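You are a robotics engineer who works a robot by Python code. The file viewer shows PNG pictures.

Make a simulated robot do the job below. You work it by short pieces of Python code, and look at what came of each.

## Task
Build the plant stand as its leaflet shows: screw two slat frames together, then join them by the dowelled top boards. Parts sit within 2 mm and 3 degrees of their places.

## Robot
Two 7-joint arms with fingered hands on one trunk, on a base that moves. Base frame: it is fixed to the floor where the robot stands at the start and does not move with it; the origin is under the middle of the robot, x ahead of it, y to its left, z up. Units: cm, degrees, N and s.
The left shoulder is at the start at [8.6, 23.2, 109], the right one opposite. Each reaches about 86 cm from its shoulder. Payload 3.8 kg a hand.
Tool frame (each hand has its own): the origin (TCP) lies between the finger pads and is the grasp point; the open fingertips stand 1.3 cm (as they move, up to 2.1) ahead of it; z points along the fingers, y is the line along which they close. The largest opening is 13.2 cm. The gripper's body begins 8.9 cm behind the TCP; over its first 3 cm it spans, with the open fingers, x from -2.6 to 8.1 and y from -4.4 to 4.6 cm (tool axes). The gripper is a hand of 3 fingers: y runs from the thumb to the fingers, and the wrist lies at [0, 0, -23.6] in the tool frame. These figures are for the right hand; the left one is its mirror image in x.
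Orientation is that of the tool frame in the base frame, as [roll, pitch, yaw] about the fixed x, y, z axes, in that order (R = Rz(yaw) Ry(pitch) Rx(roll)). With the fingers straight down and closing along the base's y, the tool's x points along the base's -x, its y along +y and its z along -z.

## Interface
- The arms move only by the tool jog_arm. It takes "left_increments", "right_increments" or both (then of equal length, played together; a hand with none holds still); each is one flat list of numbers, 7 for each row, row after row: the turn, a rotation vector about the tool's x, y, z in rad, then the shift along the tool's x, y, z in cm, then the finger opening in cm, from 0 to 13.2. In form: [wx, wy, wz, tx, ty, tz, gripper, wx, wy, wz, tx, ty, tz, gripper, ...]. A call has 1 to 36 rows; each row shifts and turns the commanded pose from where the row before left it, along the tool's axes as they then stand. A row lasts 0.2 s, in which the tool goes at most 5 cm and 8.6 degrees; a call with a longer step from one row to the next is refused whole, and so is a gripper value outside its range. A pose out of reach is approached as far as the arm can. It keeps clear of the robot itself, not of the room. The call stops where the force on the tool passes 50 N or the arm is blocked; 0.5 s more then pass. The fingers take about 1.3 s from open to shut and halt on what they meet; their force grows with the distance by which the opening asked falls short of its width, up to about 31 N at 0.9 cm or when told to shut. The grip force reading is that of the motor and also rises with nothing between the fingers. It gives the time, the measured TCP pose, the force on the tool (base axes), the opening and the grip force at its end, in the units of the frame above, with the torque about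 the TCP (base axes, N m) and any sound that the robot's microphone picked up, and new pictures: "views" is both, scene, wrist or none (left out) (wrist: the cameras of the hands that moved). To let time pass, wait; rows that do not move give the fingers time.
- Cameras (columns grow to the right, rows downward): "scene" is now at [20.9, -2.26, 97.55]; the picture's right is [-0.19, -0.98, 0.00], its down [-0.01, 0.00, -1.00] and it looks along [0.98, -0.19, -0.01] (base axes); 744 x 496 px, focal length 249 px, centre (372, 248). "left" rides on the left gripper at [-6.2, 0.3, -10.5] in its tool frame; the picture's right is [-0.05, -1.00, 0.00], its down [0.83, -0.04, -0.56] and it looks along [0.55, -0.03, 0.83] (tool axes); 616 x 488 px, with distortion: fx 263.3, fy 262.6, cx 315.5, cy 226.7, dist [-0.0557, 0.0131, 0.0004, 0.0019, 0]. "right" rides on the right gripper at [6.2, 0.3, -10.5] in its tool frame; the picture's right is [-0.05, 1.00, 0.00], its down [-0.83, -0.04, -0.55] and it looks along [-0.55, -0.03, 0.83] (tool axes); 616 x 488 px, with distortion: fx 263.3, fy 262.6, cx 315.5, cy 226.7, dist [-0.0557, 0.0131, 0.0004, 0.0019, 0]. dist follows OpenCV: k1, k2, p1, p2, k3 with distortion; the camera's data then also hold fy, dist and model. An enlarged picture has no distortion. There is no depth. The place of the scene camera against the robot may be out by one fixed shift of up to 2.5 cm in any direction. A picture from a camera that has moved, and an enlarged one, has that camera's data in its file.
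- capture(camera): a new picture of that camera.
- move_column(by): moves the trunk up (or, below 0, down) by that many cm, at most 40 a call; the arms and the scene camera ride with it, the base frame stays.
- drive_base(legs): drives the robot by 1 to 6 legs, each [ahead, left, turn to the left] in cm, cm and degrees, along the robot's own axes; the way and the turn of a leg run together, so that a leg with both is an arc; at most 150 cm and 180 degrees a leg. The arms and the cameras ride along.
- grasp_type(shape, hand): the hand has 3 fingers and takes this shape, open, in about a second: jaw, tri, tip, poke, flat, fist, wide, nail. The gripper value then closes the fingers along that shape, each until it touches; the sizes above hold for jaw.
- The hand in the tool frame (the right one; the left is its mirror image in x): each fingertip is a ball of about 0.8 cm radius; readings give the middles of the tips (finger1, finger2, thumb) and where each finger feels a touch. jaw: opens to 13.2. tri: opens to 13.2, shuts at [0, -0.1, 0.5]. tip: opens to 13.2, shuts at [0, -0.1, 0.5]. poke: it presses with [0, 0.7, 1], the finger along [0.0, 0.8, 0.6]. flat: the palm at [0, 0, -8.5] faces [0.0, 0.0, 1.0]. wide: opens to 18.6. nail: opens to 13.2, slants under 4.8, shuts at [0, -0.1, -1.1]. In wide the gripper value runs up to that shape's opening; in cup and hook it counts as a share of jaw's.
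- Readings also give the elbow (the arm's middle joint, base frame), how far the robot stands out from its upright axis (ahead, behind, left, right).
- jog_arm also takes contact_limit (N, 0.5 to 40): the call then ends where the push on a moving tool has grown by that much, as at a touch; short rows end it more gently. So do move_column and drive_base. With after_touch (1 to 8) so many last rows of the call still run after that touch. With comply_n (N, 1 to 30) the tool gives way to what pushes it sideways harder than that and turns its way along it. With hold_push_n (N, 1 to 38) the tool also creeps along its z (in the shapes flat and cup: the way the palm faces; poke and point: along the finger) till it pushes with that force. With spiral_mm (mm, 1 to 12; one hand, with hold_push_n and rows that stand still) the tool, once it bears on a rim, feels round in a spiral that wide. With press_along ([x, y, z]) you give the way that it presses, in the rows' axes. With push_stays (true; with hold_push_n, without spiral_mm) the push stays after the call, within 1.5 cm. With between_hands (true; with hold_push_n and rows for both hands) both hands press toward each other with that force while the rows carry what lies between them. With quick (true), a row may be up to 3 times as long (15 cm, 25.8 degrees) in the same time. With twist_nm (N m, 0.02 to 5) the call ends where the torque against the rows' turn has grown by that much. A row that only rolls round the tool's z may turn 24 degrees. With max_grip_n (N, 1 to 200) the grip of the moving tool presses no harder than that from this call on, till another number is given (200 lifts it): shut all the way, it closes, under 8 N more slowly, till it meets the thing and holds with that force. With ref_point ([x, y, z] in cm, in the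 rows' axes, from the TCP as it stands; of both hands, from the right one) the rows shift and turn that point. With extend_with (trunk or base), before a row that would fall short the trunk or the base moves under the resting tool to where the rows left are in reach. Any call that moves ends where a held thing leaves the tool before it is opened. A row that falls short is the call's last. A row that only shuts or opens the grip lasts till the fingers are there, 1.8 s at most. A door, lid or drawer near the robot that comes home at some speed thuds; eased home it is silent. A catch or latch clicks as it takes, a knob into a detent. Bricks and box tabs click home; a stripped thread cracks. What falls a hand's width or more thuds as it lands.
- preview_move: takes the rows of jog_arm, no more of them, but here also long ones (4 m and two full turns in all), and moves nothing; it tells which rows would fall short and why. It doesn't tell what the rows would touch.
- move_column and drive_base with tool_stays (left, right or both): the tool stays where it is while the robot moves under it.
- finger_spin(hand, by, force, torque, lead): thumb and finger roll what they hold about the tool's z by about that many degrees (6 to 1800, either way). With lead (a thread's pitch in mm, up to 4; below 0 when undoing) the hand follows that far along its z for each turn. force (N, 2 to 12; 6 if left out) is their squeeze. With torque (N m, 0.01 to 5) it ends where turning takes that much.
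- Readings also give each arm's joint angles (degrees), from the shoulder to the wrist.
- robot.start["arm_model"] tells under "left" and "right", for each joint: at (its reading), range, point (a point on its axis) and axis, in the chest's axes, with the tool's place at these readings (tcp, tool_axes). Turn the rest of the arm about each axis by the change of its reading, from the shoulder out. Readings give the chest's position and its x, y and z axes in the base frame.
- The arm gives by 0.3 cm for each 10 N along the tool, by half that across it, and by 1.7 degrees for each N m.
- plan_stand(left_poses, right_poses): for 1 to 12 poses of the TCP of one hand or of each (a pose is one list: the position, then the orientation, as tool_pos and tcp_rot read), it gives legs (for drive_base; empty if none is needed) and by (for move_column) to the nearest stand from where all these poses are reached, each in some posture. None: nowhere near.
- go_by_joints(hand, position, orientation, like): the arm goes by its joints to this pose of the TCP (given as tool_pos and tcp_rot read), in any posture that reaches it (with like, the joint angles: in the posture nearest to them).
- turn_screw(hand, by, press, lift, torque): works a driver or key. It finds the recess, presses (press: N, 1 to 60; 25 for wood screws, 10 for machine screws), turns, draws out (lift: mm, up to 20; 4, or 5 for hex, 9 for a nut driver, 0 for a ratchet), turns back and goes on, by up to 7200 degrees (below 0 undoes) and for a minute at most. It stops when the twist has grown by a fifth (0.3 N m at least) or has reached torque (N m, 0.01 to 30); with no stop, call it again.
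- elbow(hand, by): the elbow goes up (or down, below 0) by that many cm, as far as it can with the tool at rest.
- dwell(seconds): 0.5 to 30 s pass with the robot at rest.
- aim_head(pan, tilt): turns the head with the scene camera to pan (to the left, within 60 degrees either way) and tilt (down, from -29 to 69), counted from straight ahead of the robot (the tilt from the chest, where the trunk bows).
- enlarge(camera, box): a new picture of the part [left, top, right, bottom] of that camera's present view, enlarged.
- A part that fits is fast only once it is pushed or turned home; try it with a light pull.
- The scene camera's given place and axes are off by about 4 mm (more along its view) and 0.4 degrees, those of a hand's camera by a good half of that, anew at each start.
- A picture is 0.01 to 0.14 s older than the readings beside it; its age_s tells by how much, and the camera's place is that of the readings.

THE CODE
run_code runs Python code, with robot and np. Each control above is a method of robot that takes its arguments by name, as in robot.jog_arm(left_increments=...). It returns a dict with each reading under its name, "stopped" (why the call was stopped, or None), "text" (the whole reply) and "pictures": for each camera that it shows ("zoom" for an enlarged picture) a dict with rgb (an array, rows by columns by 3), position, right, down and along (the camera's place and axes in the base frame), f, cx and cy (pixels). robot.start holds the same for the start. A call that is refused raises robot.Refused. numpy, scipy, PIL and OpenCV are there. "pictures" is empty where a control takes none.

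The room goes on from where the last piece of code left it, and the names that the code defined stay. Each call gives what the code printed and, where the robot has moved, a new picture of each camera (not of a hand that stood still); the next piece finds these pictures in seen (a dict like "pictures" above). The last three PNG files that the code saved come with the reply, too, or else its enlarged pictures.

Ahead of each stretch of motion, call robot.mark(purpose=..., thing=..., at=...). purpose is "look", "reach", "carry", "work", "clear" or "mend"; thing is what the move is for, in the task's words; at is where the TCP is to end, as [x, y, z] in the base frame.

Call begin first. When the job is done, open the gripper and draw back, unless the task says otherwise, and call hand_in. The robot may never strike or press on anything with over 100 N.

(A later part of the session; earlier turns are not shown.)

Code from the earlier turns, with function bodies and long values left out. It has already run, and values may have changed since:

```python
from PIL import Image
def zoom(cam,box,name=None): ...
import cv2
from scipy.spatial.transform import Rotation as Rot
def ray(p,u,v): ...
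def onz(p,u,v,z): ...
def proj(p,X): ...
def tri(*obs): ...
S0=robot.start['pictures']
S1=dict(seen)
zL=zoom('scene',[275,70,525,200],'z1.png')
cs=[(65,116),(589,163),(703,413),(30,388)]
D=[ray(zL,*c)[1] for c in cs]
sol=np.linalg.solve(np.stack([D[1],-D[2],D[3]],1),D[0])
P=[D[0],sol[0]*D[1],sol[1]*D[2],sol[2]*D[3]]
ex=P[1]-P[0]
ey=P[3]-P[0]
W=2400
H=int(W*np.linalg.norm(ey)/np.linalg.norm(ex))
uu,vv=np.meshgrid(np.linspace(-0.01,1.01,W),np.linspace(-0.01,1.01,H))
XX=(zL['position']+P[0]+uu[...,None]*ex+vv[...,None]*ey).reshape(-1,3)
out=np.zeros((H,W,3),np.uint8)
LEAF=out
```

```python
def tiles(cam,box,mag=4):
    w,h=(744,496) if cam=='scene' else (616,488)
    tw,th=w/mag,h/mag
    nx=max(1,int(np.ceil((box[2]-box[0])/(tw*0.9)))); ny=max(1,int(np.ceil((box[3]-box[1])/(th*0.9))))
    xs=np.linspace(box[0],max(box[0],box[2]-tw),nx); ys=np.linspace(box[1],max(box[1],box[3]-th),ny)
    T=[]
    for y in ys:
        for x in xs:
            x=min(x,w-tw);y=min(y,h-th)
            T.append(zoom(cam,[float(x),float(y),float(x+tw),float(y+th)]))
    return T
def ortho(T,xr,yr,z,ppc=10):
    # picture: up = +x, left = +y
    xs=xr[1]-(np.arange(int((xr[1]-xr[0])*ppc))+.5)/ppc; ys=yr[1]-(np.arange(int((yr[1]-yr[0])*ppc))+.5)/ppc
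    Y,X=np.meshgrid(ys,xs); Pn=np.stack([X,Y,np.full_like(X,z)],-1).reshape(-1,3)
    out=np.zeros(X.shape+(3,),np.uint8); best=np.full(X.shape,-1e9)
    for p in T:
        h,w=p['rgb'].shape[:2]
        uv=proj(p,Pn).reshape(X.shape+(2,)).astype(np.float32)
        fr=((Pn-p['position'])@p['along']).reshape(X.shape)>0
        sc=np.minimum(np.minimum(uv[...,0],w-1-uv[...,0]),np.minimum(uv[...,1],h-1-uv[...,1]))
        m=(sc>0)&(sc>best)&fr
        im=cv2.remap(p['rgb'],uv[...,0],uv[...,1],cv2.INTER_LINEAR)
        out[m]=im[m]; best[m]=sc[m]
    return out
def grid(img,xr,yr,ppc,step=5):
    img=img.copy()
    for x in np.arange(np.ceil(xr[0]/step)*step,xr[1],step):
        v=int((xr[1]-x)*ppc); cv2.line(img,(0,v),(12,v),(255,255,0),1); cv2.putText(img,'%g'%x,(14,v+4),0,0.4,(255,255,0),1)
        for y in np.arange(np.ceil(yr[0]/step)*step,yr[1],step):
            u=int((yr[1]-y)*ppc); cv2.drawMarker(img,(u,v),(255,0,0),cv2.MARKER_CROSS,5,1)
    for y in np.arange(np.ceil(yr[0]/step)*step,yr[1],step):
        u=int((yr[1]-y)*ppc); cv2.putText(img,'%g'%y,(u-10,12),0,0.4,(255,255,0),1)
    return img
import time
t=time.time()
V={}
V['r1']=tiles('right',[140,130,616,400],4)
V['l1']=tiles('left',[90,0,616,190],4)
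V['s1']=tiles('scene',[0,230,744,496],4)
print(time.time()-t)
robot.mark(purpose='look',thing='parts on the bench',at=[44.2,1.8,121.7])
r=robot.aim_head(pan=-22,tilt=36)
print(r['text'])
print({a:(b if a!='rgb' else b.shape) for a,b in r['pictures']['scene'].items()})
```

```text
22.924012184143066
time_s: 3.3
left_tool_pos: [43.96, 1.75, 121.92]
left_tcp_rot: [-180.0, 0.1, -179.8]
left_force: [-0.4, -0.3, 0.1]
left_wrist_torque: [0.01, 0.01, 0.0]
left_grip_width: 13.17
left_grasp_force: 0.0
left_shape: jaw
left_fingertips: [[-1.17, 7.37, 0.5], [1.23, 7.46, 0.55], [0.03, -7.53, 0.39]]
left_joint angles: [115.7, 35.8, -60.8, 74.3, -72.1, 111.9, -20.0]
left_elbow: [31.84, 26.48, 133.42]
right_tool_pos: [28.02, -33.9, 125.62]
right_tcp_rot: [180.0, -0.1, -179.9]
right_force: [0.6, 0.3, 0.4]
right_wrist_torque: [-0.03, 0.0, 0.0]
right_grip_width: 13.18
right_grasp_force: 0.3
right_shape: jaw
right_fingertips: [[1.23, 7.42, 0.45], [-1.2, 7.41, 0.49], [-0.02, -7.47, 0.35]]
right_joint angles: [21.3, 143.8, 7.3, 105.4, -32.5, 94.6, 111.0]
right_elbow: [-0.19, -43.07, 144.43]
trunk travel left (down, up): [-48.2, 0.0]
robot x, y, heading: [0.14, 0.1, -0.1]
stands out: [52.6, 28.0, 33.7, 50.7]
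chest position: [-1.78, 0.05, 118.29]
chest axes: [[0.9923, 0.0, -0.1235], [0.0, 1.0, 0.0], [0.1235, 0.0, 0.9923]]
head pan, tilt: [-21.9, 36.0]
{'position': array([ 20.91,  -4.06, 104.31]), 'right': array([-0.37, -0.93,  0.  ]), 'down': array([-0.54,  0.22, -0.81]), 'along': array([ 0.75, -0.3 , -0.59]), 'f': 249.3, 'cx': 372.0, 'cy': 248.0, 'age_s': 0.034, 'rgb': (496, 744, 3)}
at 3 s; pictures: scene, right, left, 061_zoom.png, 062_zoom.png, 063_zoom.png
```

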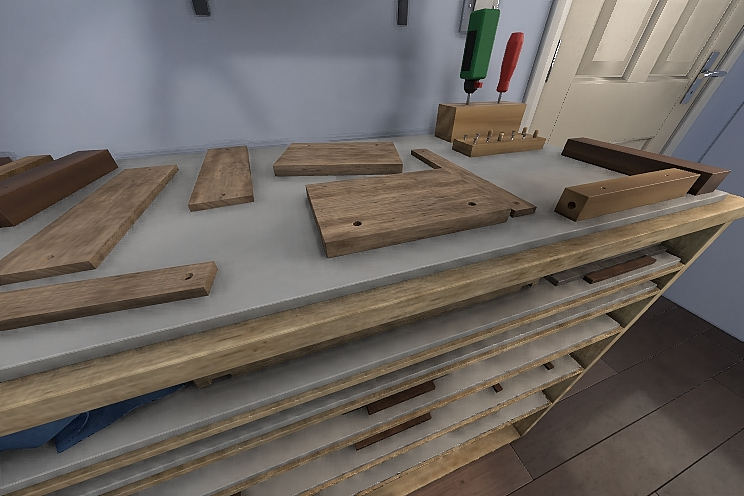

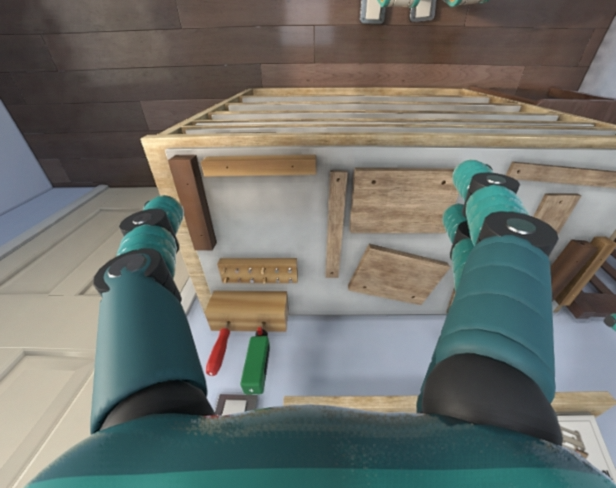

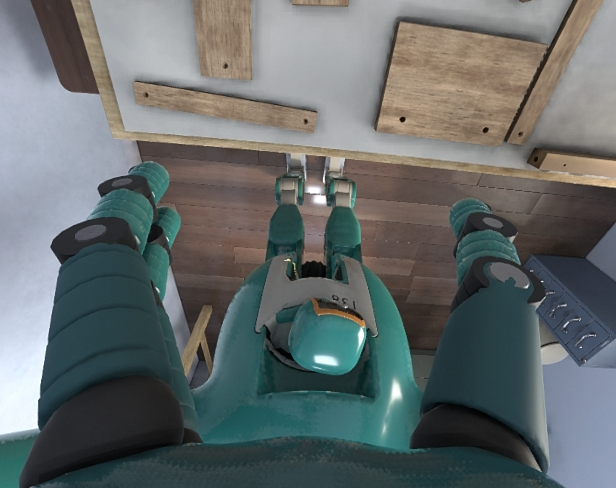

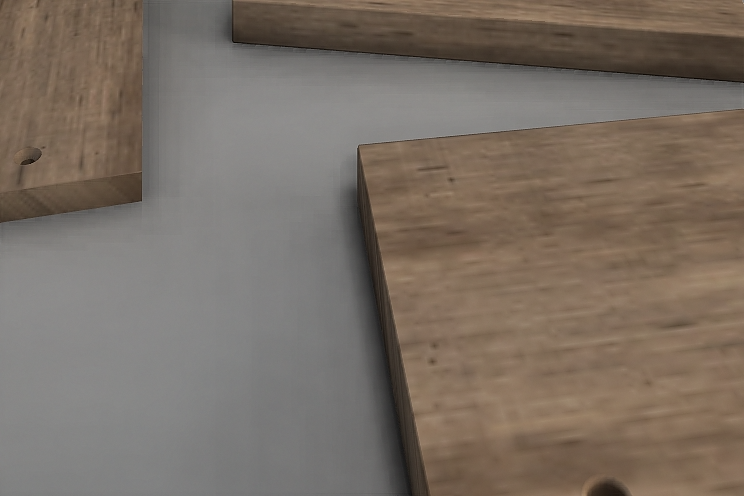

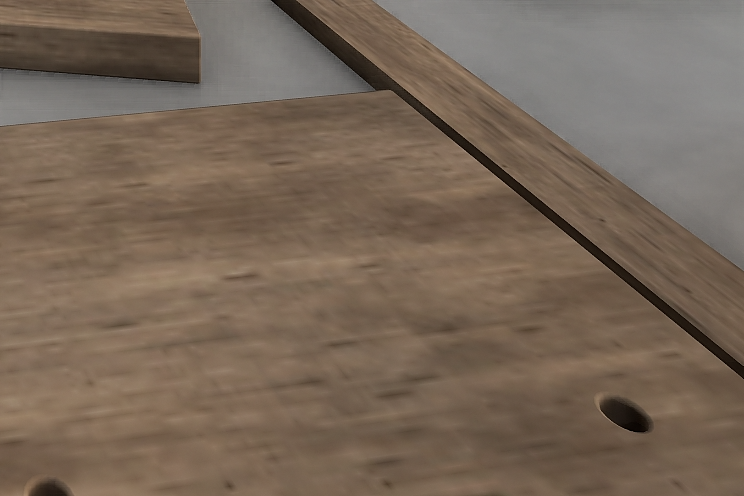

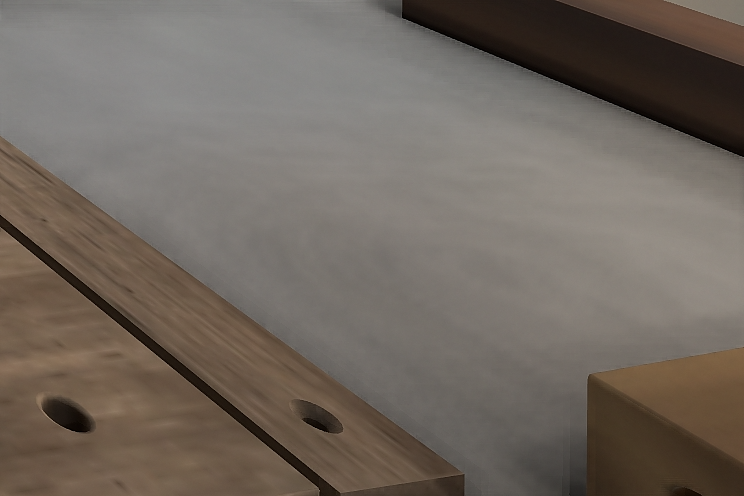

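```python
V['s2']=tiles('scene',[0,0,744,340],4)
V['r2']=tiles('right',[140,130,616,400],4)
V['l2']=tiles('left',[90,0,616,190],4)
xr,yr=(32,92),(-75,45)
for i,k in enumerate(['s1','r2','l2']):
    Image.fromarray(grid(ortho(V[k],xr,yr,90.6,12),xr,yr,12)).save('z%d.png'%(i+1))
```

```text
at 3 s; pictures: z1.png, z2.png, z3.png
```

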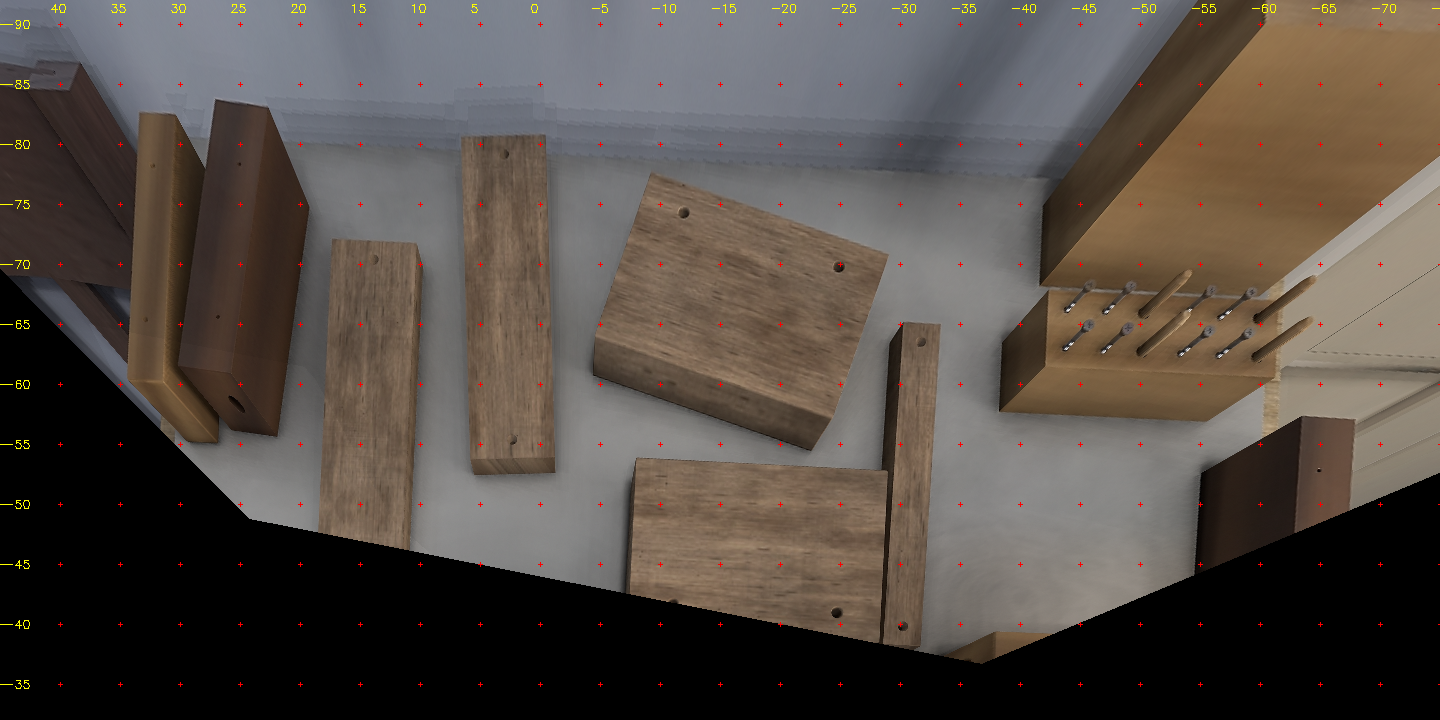

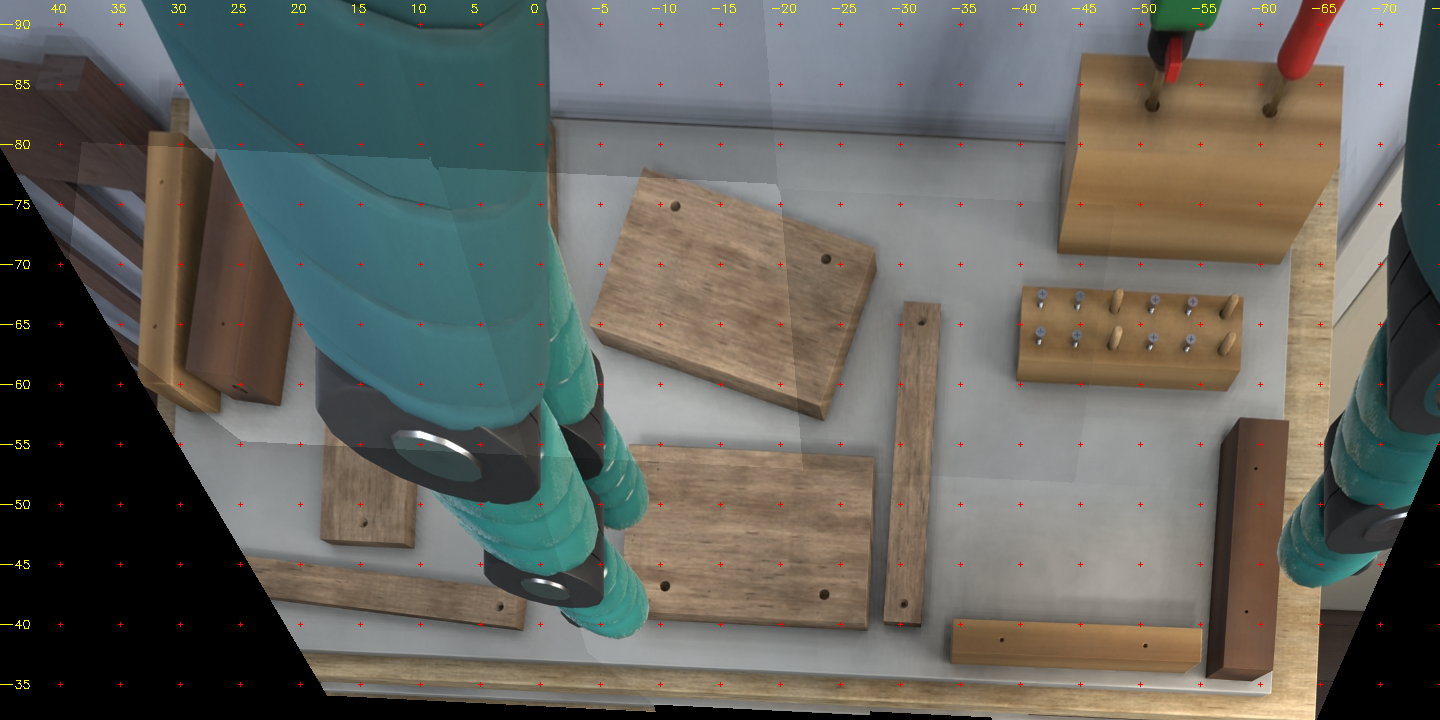

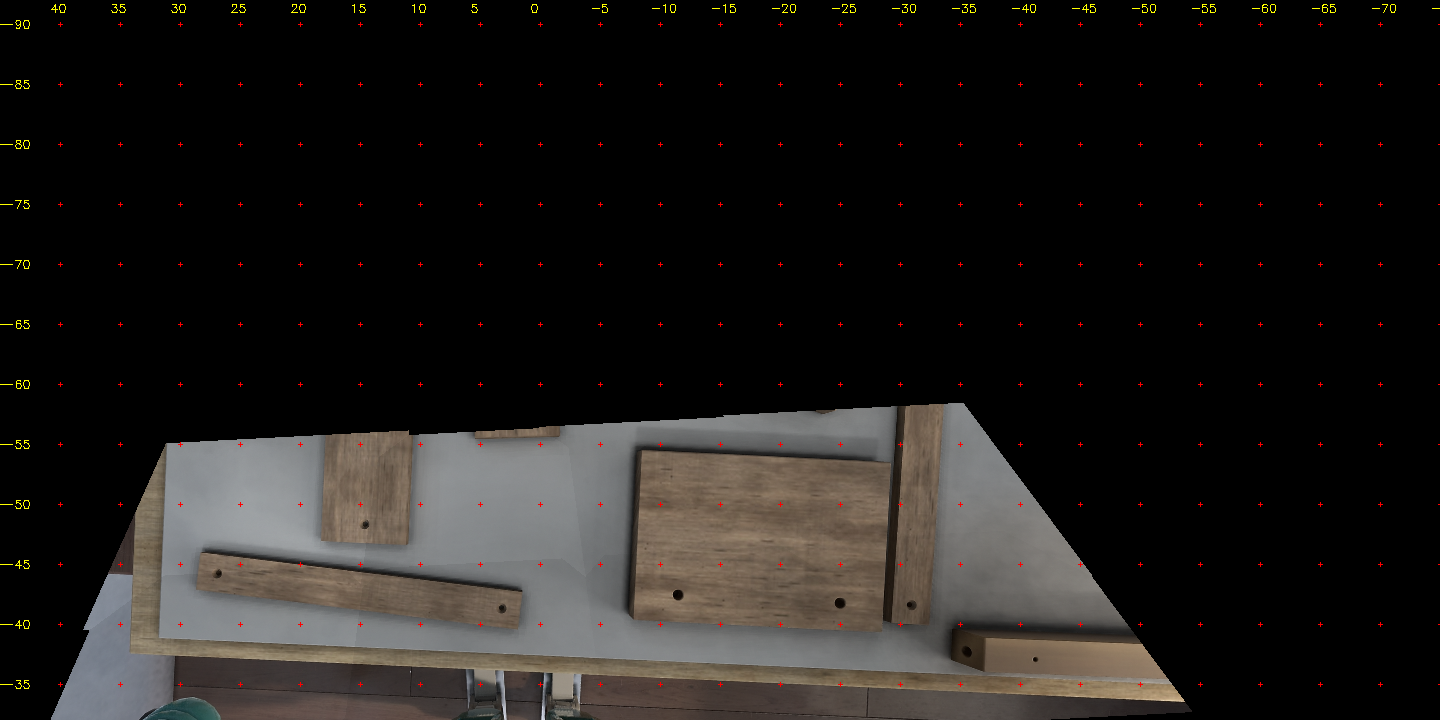

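```python
def best_tile(T,X):
    b=None;bs=-1e9
    for p in T:
        if (np.array(X)-p['position'])@p['along']<=0: continue
        h,w=p['rgb'].shape[:2];u,v=proj(p,X)[0]
        s=min(u,w-1-u,v,h-1-v)
        if s>bs: bs=s;b=p
    return b,bs
def patch(p,C,half=1.5,ppc=60,ex=(0,-1,0),ey=(-1,0,0)):
    n=int(2*half*ppc); a=(np.arange(n)-(n-1)/2)/ppc
    A,B=np.meshgrid(a,a)
    X=np.array(C,float)+A[...,None]*np.array(ex,float)+B[...,None]*np.array(ey,float)
    uv=proj(p,X.reshape(-1,3)).reshape(n,n,2).astype(np.float32)
    return cv2.remap(p['rgb'],uv[...,0],uv[...,1],cv2.INTER_CUBIC)
def sheet(ims,cols,labels=None):
    h=max(i.shape[0] for i in ims);w=max(i.shape[1] for i in ims);rows=(len(ims)+cols-1)//cols
    o=np.zeros((rows*(h+2),cols*(w+2),3),np.uint8)
    for k,i in enumerate(ims):
        i=i.copy()
        if labels: cv2.putText(i,str(labels[k]),(2,12),0,0.4,(255,255,0),1)
        o[(k//cols)*(h+2):(k//cols)*(h+2)+i.shape[0],(k%cols)*(w+2):(k%cols)*(w+2)+i.shape[1]]=i
    return o
def save(im,n='z1.png'): Image.fromarray(im).save(n)
G={'N1a':(41.6,-30.6,90.5),'N1b':(65.2,-31.8,90.5),'N2a':(41.4,3.2,90.5),'N2b':(44.2,26.9,90.5),'W2a':(48.3,14.6,90.5),'W2b':(71.8,13.9,90.5),'W1a':(57,2.3,90.5),'W1b':(80.5,3,90.5),
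'B1a':(42.5,-11.2,91.5),'B1b':(41.9,-24.2,91.5),'B2a':(73.4,-11.8,91.5),'B2b':(69.3,-24,91.5),'LAa':(37.7,-38.5,92.5),'LAb':(37.3,-49.6,92.5),'DAa':(40,-57.4,92.5),'DAb':(51.3,-58.1,92.5),
'DBa':(62.2,24,92.5),'DBb':(73.6,22.7,92.5),'LBa':(62,29.3,92.5),'LBb':(73.5,28.6,92.5)}
ims=[];lab=[]
for k,C in G.items():
    for vn in ['s1','s2','r2','l2']:
        p,s=best_tile(V[vn],C)
        if s>10: ims.append(patch(p,C,2,32));lab.append(k+' '+vn)
save(sheet(ims,11,lab))
```

```text
at 3 s; pictures: z1.png
```

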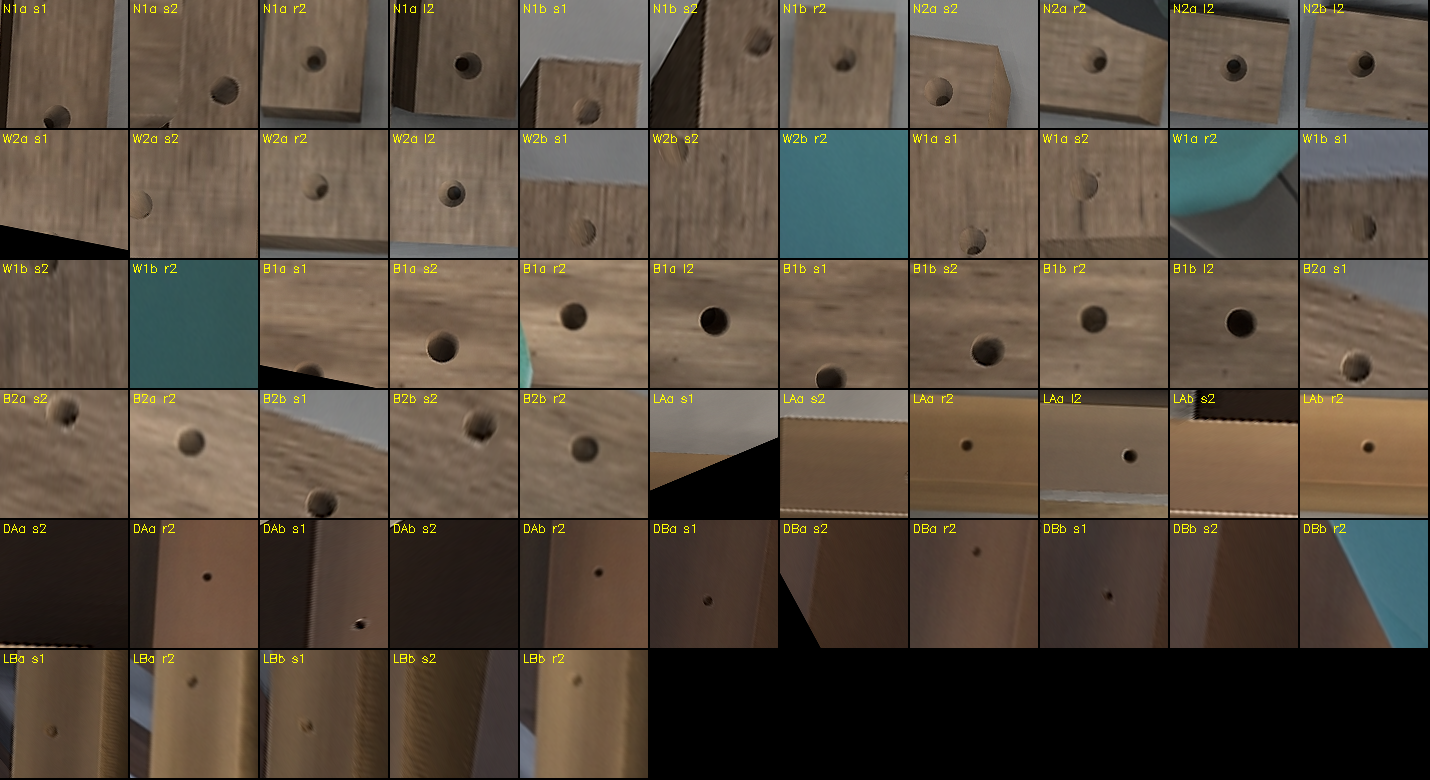

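```python
from scipy.optimize import least_squares
from scipy.ndimage import map_coordinates, gaussian_filter
def circ_fit(p,C,rad,search=0.15,ex=(0,-1,0),ey=(-1,0,0),dark=True,ppc=100,ret_im=False):
    half=rad+search+0.25
    im=patch(p,C,half,ppc,ex,ey); g=gaussian_filter(im.astype(float).mean(2),1.2); n=g.shape[0]; c0=(n-1)/2
    th=np.linspace(0,2*np.pi,72,endpoint=False); cs,sn=np.cos(th),np.sin(th)
    def score(dx,dy,r):
        dx=np.asarray(dx)[...,None];dy=np.asarray(dy)[...,None]
        a=map_coordinates(g,[c0+dy+(r+2)*sn,c0+dx+(r+2)*cs],order=1,mode='nearest'); b=map_coordinates(g,[c0+dy+(r-2)*sn,c0+dx+(r-2)*cs],order=1,mode='nearest')
        d=a-b
        return (np.sign(d)*np.sqrt(np.abs(d))).mean(-1) if dark else np.sqrt(np.abs(d)).mean(-1)
    s=np.arange(-search*ppc,search*ppc+.1,1.0); DX,DY=np.meshgrid(s,s); best=(-1e9,)
    for r in rad*ppc*np.array([.88,.94,1,1.06,1.12]):
        sc=score(DX,DY,r); i=np.unravel_index(sc.argmax(),sc.shape)
        if sc[i]>best[0]: best=(sc[i],DX[i],DY[i],r)
    _,dx,dy,r=best
    s=np.arange(-1,1.01,.25);DX,DY=np.meshgrid(s+dx,s+dy);sc=score(DX,DY,r);i=np.unravel_index(sc.argmax(),sc.shape);dx,dy=DX[i],DY[i]
    X=np.array(C,float)+dx/ppc*np.array(ex)+dy/ppc*np.array(ey)
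    v=cv2.resize(im,(128,128),interpolation=cv2.INTER_CUBIC); k=128/n
    for t in th[::6]: cv2.circle(v,(int(round((c0+dx+.5+r*np.cos(t))*k-.5)),int(round((c0+dy+.5+r*np.sin(t))*k-.5))),0,(0,255,0),1)
    return X,r/ppc,sc[i],v
picks={'N1a s1':(57,119),'N1a s2':(224,91),'N1a r2':(314,59),'N1a l2':(468,66),'N1b s1':(586,111),'N1b s2':(759,42),'N1b r2':(843,59),'N2a s2':(938,92),'N2a r2':(1094,60),'N2a l2':(1233,68),'N2b l2':(1361,65),
'W2a s2':(138,205),'W2a r2':(316,186),'W2a l2':(452,194),'W2b s1':(583,231),'W2b s2':(674,148),'W1a s1':(972,240),'W1a s2':(1084,184),'W1b s1':(1365,228),
'B1a s2':(442,347),'B1a r2':(573,316),'B1a l2':(714,321),'B1b s1':(830,380),'B1b s2':(988,351),'B1b r2':(1094,318),'B1b l2':(1241,323),'B2a s1':(1356,367),
'B2a s2':(63,411),'B2a r2':(191,442),'B2b s1':(321,502),'B2b s2':(479,426),'B2b r2':(584,448),'LAa r2':(966,445),'LAa l2':(1130,456),'LAb r2':(1368,447),
'DAa r2':(207,577),'DAb s1':(360,624),'DAb r2':(598,572),'DBa s1':(707,600),'DBa r2':(977,551),'DBb s1':(1108,595),'LBa s1':(52,731),'LBa r2':(192,682),'LBb s1':(307,726),'LBb r2':(577,680)}
RAD={'N':0.42,'W':0.42,'B':0.44,'L':0.18,'D':0.13}
CAMN={'s':'scene','r':'right','l':'left'}
OBS=[];ims2=[];lab2=[]
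def lite(p): return {k:v for k,v in p.items() if k!='rgb'}
for l,(u,v) in picks.items():
    k,vn=l.split(); i=lab.index(l); du=(u-(i%11)*130-63.5)/32; dv=(v-(i//11)*130-63.5)/32
    C=np.array(G[k])+[-dv,-du,0]; p,_=best_tile(V[vn],C)
    X,r,s,im=circ_fit(p,C,RAD[k[0]],0.08,dark=k[0] in 'BLD')
    ims2.append(im);lab2.append(l+' %.2f'%r)
    OBS.append(dict(cam=CAMN[vn[0]],view=vn,p=lite(p),uv=proj(p,X)[0],id=k))
save(sheet(ims2,11,lab2))
```

```text
at 3 s; pictures: z1.png
```

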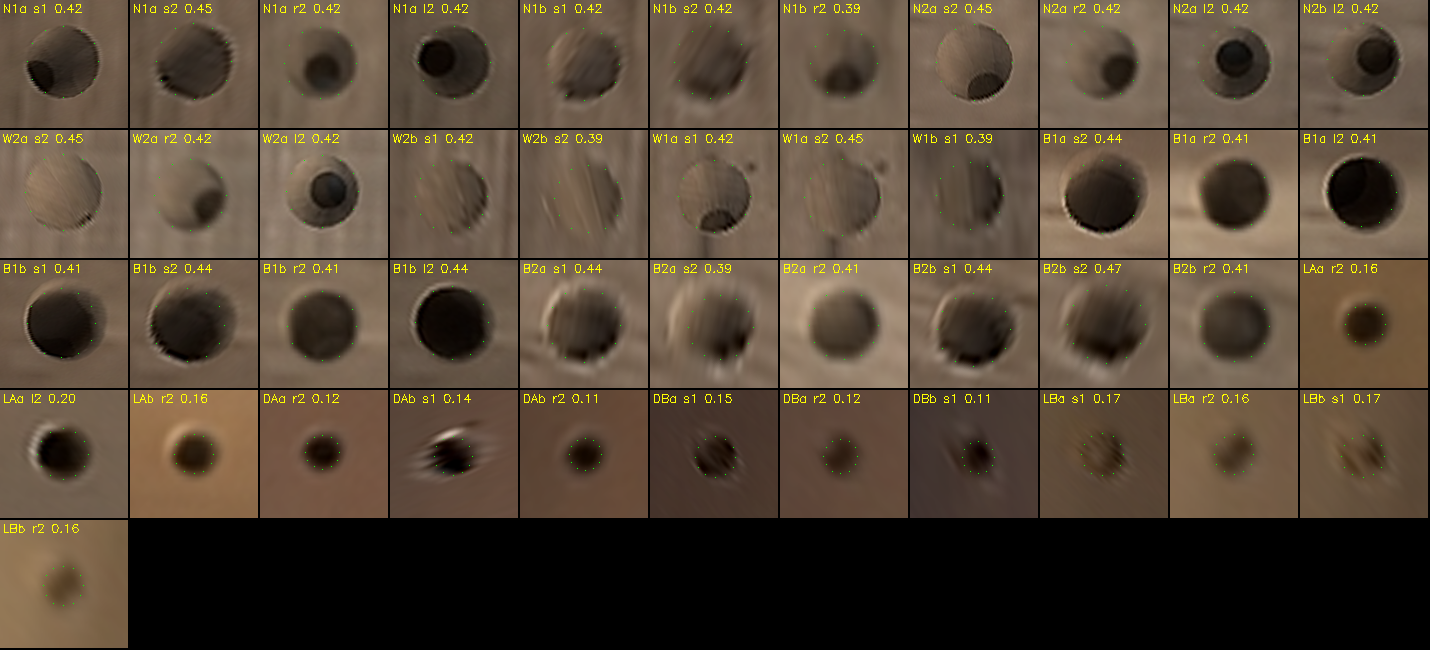

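```python
CAL={'scene':np.zeros(9),'left':np.zeros(6),'right':np.zeros(6)}
def corr(p,cam,c=None):
    c=CAL[cam] if c is None else c
    R=np.stack([p['right'],p['down'],p['along']],1)
    q=dict(p); R2=R@Rot.from_rotvec(np.radians(c[3:6])).as_matrix()
    q['position']=np.array(p['position'])+R@c[:3]+(c[6:9] if cam=='scene' else 0)
    q['right'],q['down'],q['along']=R2[:,0],R2[:,1],R2[:,2]
    return q
ZCLS={'N':0,'W':0,'B':1,'L':2,'D':3}
def BA(OBS,PTS,zcls,extra=None,verbose=True,sig_view=(0.02,0.03)):
    ids=sorted({o['id'] for o in OBS}); views=sorted({o['view'] for o in OBS})
    nz=6
    x0=np.concatenate([CAL['scene'],CAL['left'],CAL['right'],[90.5,91.5,92.5,92.5,93.5,93.5],np.concatenate([PTS[i] for i in ids]),np.zeros(6*len(views))])
    def unpack(x):
        cal={'scene':x[:9],'left':x[9:15],'right':x[15:21]}; Z=x[21:21+nz]; b=21+nz
        P={k:x[b+3*i:b+3*i+3] for i,k in enumerate(ids)}; b+=3*len(ids)
        W={k:x[b+6*i:b+6*i+6] for i,k in enumerate(views)}
        return cal,Z,P,W
    pre=[]
    for o in OBS:
        p=o['p'];R=np.stack([p['right'],p['down'],p['along']],1); d=R.T@ray(p,*o['uv'])[1]
        pre.append((R,np.array(p['position']),d))
    def oerr(cal,P,W):
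        E=[];cache={}
        for o,(R,pos,d) in zip(OBS,pre):
            key=o['view']
            if key not in cache:
                c=cal[o['cam']].copy(); c[:6]+=W[key]
                cache[key]=(c,Rot.from_rotvec(np.radians(c[3:6])).as_matrix())
            c,dR=cache[key]
            oo=pos+R@c[:3]+(c[6:9] if o['cam']=='scene' else 0); dd=R@dR@d
            v=P[o['id']]-oo; e=v-(v@dd)*dd
            E.append((e,np.linalg.norm(v)))
        return E
    def res(x):
        cal,Z,P,W=unpack(x); r=[]
        for o,(e,L) in zip(OBS,oerr(cal,P,W)): r.append(e/(o.get('s',1)*(0.005+0.0004*L)))
        r.append(cal['scene']/np.array([.25,.25,.4,.25,.25,.25,1.5,1.5,1.5]))
        for h in ('left','right'): r.append(cal[h]/np.array([.14,.14,.22,.14,.14,.14]))
        for k in ids:
            zc=zcls(k)
            if zc is not None: r.append([(P[k][2]-Z[zc])/0.01])
            r.append((P[k]-PTS[k])/20)
        r.append((Z-x0[21:21+nz])/10)
        for k in views: r.append(W[k]/np.repeat(sig_view,3))
        if extra: r.append(extra(P,Z,cal))
        return np.concatenate(r)
    s=least_squares(res,x0,loss='soft_l1',f_scale=2)
    cal,Z,P,W=unpack(s.x)
    sd=np.sqrt(np.diag(np.linalg.inv(s.jac.T@s.jac)))
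    if verbose:
        for k,a in (('scene',0),('left',9),('right',15)): print(k,cal[k],'sd',sd[a:a+len(cal[k])])
        print('Z',Z,sd[21:27])
        print('res',[(o['id'],o['view'],round(np.linalg.norm(e),2)) for o,(e,L) in zip(OBS,oerr(cal,P,W)) if np.linalg.norm(e)>0.06])
    return cal,Z,P,W
PTS={k:np.array(v,float) for k,v in G.items()}
cal,Z,P,Wv=BA(OBS,PTS,lambda k:ZCLS[k[0]])
CAL.update(cal)
for k in sorted(P): print(k,P[k], round(np.linalg.norm(P[k]-P[k[:-1]+'a']),3) if k[-1]=='b' else '')
```

```text
scene [-0.09 -0.53  0.82 -0.03 -0.01 -0.05  1.05 -0.24 -0.39] sd [0.25 0.1  0.09 0.05 0.07 0.04 0.2  0.28 0.21]
left [ 0.03 -0.05  0.3   0.03 -0.15 -0.04] sd [0.13 0.13 0.19 0.13 0.12 0.08]
right [ 0.04  0.07 -0.26  0.04 -0.11 -0.07] sd [0.14 0.13 0.19 0.09 0.09 0.08]
Z [90.89 91.75 93.   93.   93.5  93.5 ] [ 0.25  0.25  0.25  0.25 10.   10.  ]
res []
B1a [ 42.57 -10.95  91.74] 
B1b [ 41.91 -23.95  91.75] 13.017
B2a [ 73.54 -11.85  91.75] 
B2b [ 69.29 -24.1   91.75] 12.97
DAa [ 40.01 -57.76  93.  ] 
DAb [ 51.39 -58.51  93.  ] 11.407
DBa [62.7  23.31 93.  ] 
DBb [74.   21.67 93.  ] 11.413
LAa [ 37.75 -38.32  93.  ] 
LAb [ 37.3  -49.72  93.  ] 11.416
LBa [62.48 28.67 93.  ] 
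LBb [73.9  28.14 93.  ] 11.432
N1a [ 41.55 -30.36  90.89] 
N1b [ 65.09 -31.85  90.89] 23.58
N2a [41.3   3.28 90.89] 
N2b [44.2  26.71 90.89] 23.616
W1a [56.95  1.97 90.89] 
W1b [80.49  2.6  90.89] 23.55
W2a [48.24 14.56 90.89] 
W2b [71.8  13.39 90.89] 23.594
at 3 s; pictures: none, as the robot has not moved
```

```python
P0={k:v.copy() for k,v in P.items()}
def CT(vn): return [corr(p,CAMN[vn[0]]) for p in V[vn]]
def ortho_frame(T,O,ex,ur,vr,ppc=40,ey=None,ticks=True):
    # picture right = ex, picture up = ey
    ex=np.array(ex,float);ex/=np.linalg.norm(ex)
    ey=np.cross([0,0,1],ex) if ey is None else np.array(ey,float)
    us=ur[0]+(np.arange(int((ur[1]-ur[0])*ppc))+.5)/ppc; vs=vr[1]-(np.arange(int((vr[1]-vr[0])*ppc))+.5)/ppc
    U,Vv=np.meshgrid(us,vs); Pn=(np.array(O,float)+U[...,None]*ex+Vv[...,None]*ey).reshape(-1,3)
    out=np.zeros(U.shape+(3,),np.uint8); best=np.full(U.shape,-1e9)
    for p in T:
        h,w=p['rgb'].shape[:2]
        uv=proj(p,Pn).reshape(U.shape+(2,)).astype(np.float32)
        fr=((Pn-p['position'])@p['along']).reshape(U.shape)>0
        sc=np.minimum(np.minimum(uv[...,0],w-1-uv[...,0]),np.minimum(uv[...,1],h-1-uv[...,1]))
        m=(sc>0)&(sc>best)&fr
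        if not m.any(): continue
        im=cv2.remap(p['rgb'],uv[...,0],uv[...,1],cv2.INTER_LINEAR)
        out[m]=im[m]; best[m]=sc[m]
    if ticks:
        for u in np.arange(np.ceil(ur[0]),ur[1]):
            x=int((u-ur[0])*ppc); cv2.putText(out,'%g'%u,(x-4,10),0,0.35,(255,255,0),1)
            for v in np.arange(np.ceil(vr[0]),vr[1]):
                y=int((vr[1]-v)*ppc); cv2.circle(out,(x,y),0,(255,0,0),2 if ppc>30 else 1)
        for v in np.arange(np.ceil(vr[0]),vr[1]): cv2.putText(out,'%g'%v,(0,int((vr[1]-v)*ppc)+4),0,0.35,(255,255,0),1)
    return out
def pf(vn,k,ur,vr,ppc=40): return ortho_frame(CT(vn),P0[k+'a'],P0[k+'b']-P0[k+'a'],ur,vr,ppc)
save(np.vstack([pf('r2','LA',(-7,19),(-3,3)),pf('r2','DA',(-7,19),(-3,3)),pf('s1','DB',(-7,19),(-3,3)),pf('s1','LB',(-7,19),(-3,3))]),'z1.png')
save(np.vstack([pf('r2','N1',(-3,27),(-3,3)),pf('l2','N2',(-3,27),(-3,3)),pf('s1','W1',(-3,27),(-5,5))]),'z2.png')
save(np.hstack([pf('l2','B1',(-5,18),(-4,14),30),pf('r2','B2',(-5,18),(-14,4),30)]),'z3.png')
```

```text
at 3 s; pictures: z1.png, z2.png, z3.png
```

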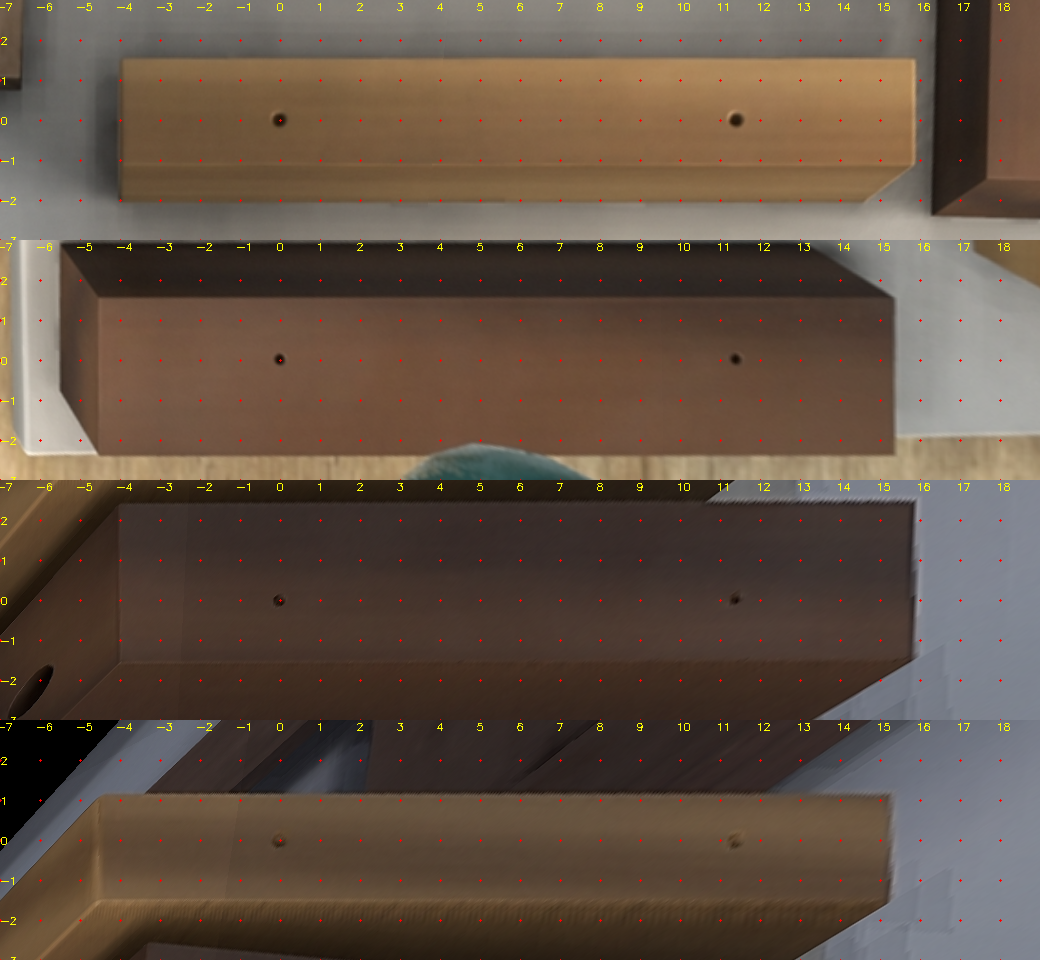

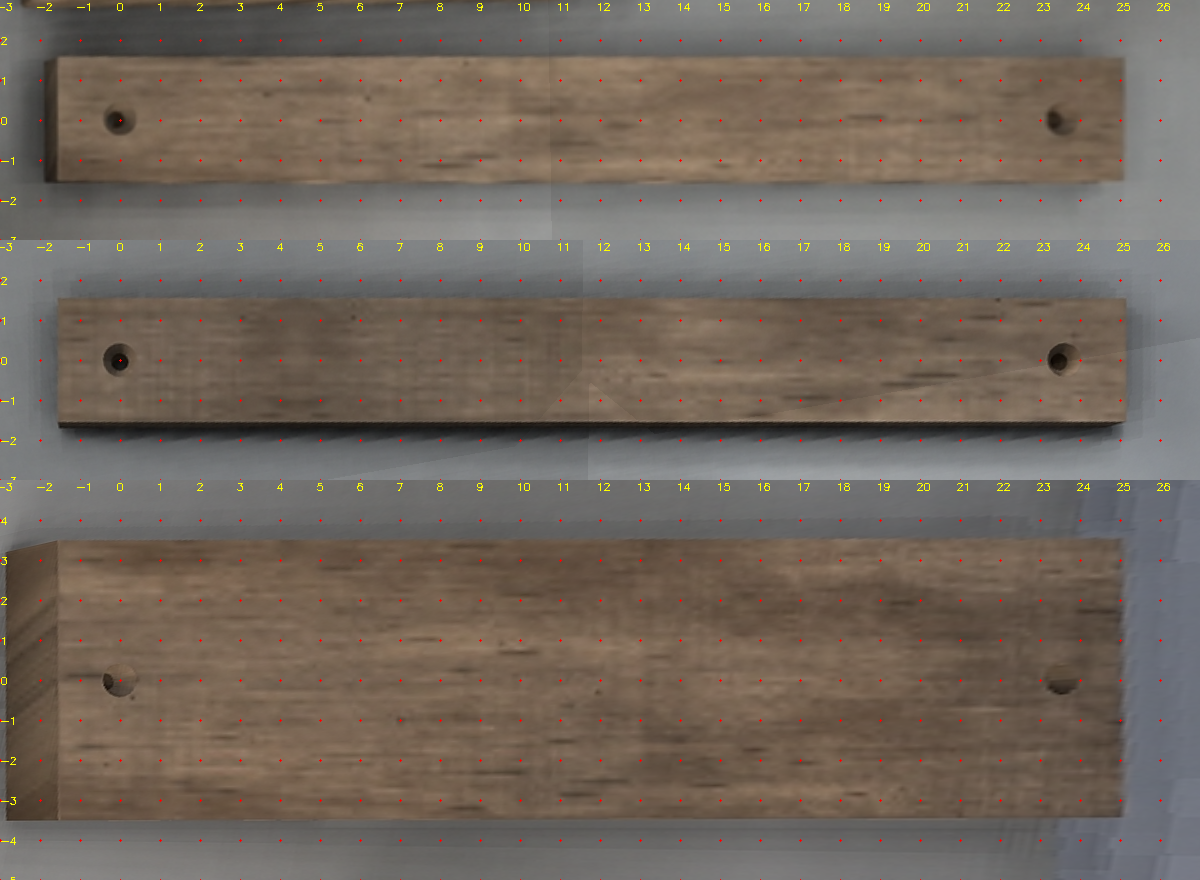

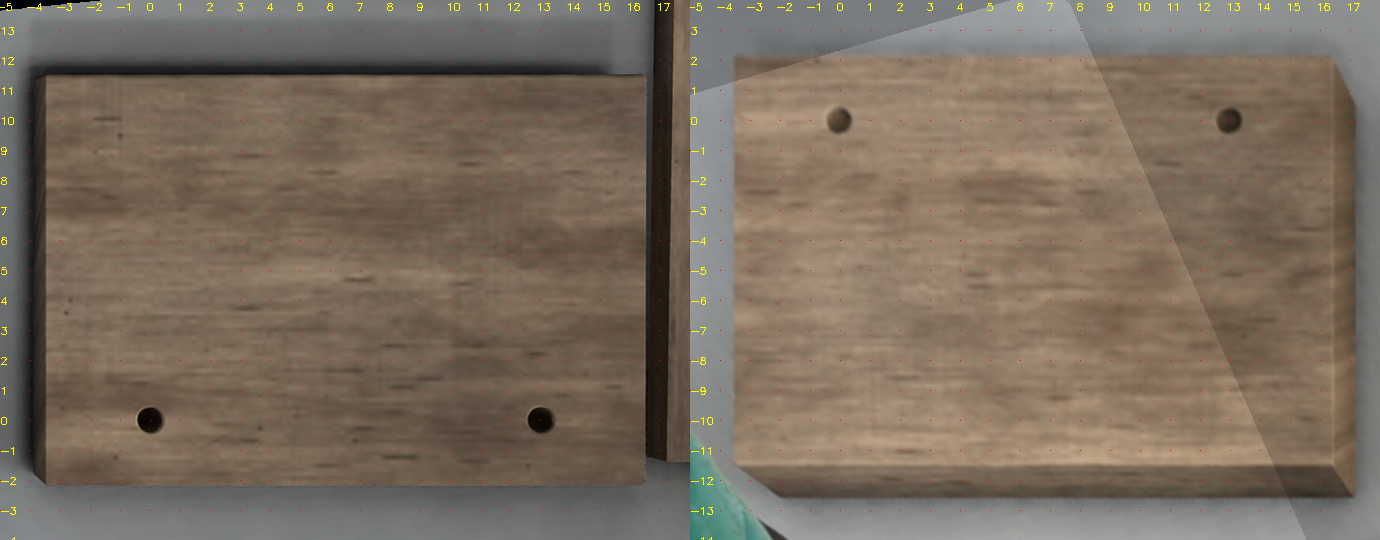

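```python
s0=corr(S0['scene'],'scene'); s1=corr(S1['scene'],'scene'); r1=corr(S1['right'],'right')
print('shelf L top',tri((s0,260,96),(s1,258,184)))
print('shelf L bot',tri((s0,260,105),(s1,258,193)))
print('shelf R top',tri((s0,533,120),(s1,540,194)))
print('shelf R bot',tri((s0,533,127),(s1,540,203)))
print('shelf L back',tri((s0,286,156),(s1,286,215)))
print('brL bottom',tri((s0,310,192),(s1,309,250)))
print('brR bottom',tri((s0,450,197),(s1,452,249)))
print('brL front',tri((s0,301,129),(s1,302,204)))
print('leaf TL',tri((s0,295,24),(s1,294,83)),'TR',tri((s0,470,47),(s1,473,98)))
D1=zoom('scene',[410,0,560,100],'z1.png')
D2=zoom('right',[190,300,300,400],'z2.png')
D3=zoom('scene',[435,90,559,172],'z3.png')
```

```text
shelf L top (array([ 63.81,   6.82, 120.75]), [0.029, 0.029])
shelf L bot (array([ 63.95,   6.85, 119.45]), [0.028, 0.028])
shelf R top (array([ 61.95, -40.36, 120.85]), [0.017, 0.017])
shelf R bot (array([ 61.08, -39.52, 119.08]), [0.006, 0.006])
shelf L back (array([ 83.37,   5.63, 118.59]), [0.098, 0.098])
brL bottom (array([ 84.07,   0.45, 110.65]), [0.079, 0.079])
brR bottom (array([ 83.94, -35.74, 110.85]), [0.095, 0.095])
brL front (array([ 69.81,   1.12, 118.98]), [0.144, 0.144])
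leaf TL (array([ 79.64,   3.33, 146.14]), [0.022, 0.022]) TR (array([ 80.51, -39.33, 148.44]), [0.056, 0.056])
at 3 s; pictures: z1.png, z2.png, z3.png
```

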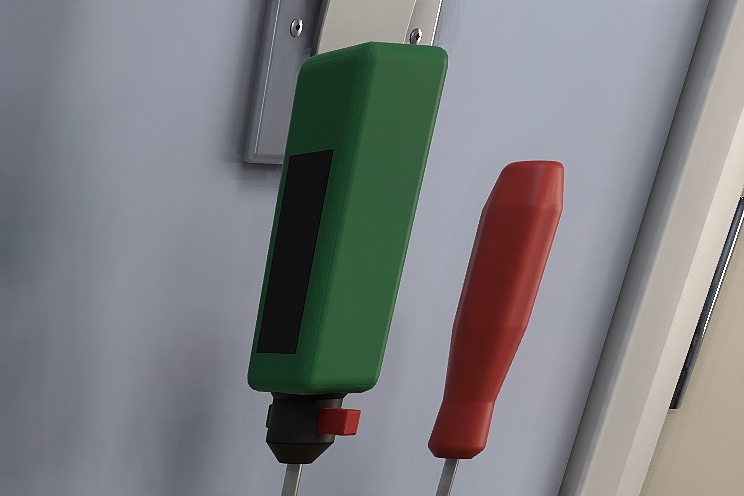

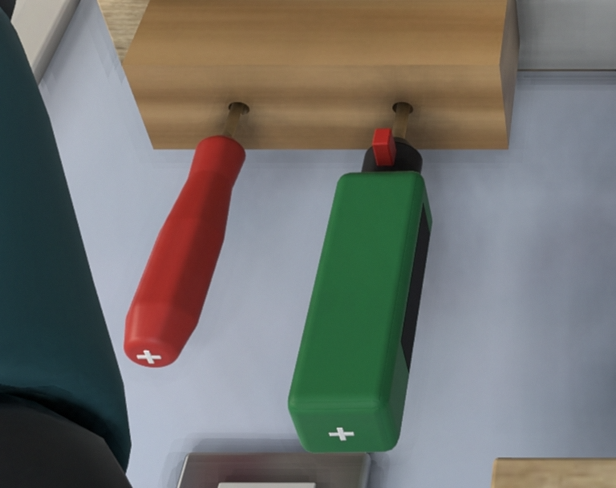

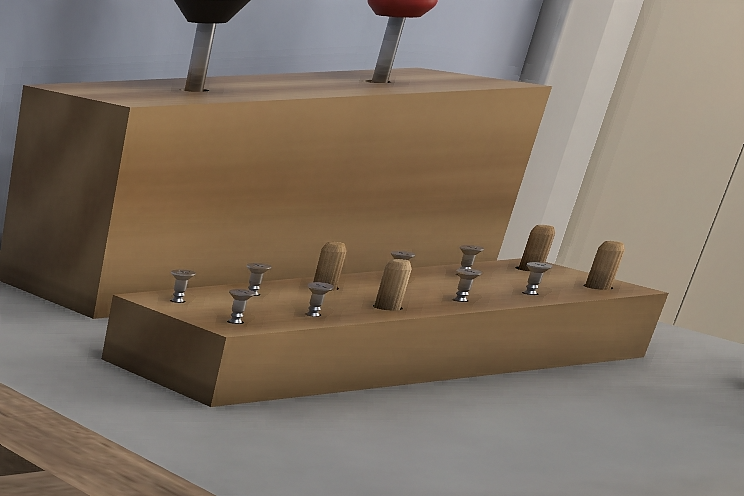

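```python
d1=corr(D1,'scene');d2=corr(D2,'right');d3=corr(D3,'scene')
print('hole',tri((d2,403,107),(d3,196,90)), 'hole2',tri((d2,238,107),(d3,379,82)))
print('bar end',tri((d2,382,139),(d1,347,422)))
T=CT('s1'); p,_=best_tile(T,[77,-48,106]); save(p['rgb'],'z1.png'); d4=p
D5=zoom('right',[212,248,304,300],'z2.png'); d5=corr(D5,'right')
p,_=best_tile(T,[63,-48,93]); save(p['rgb'],'z3.png'); d6=p
```

```text
hole (array([ 74.73, -48.67,  96.99]), [0.027, 0.027]) hole2 (array([ 74.37, -57.2 ,  96.97]), [0.026, 0.026])
bar end (array([ 72.  , -48.57, 100.81]), [0.009, 0.009])
at 3 s; pictures: z1.png, z2.png, z3.png
```

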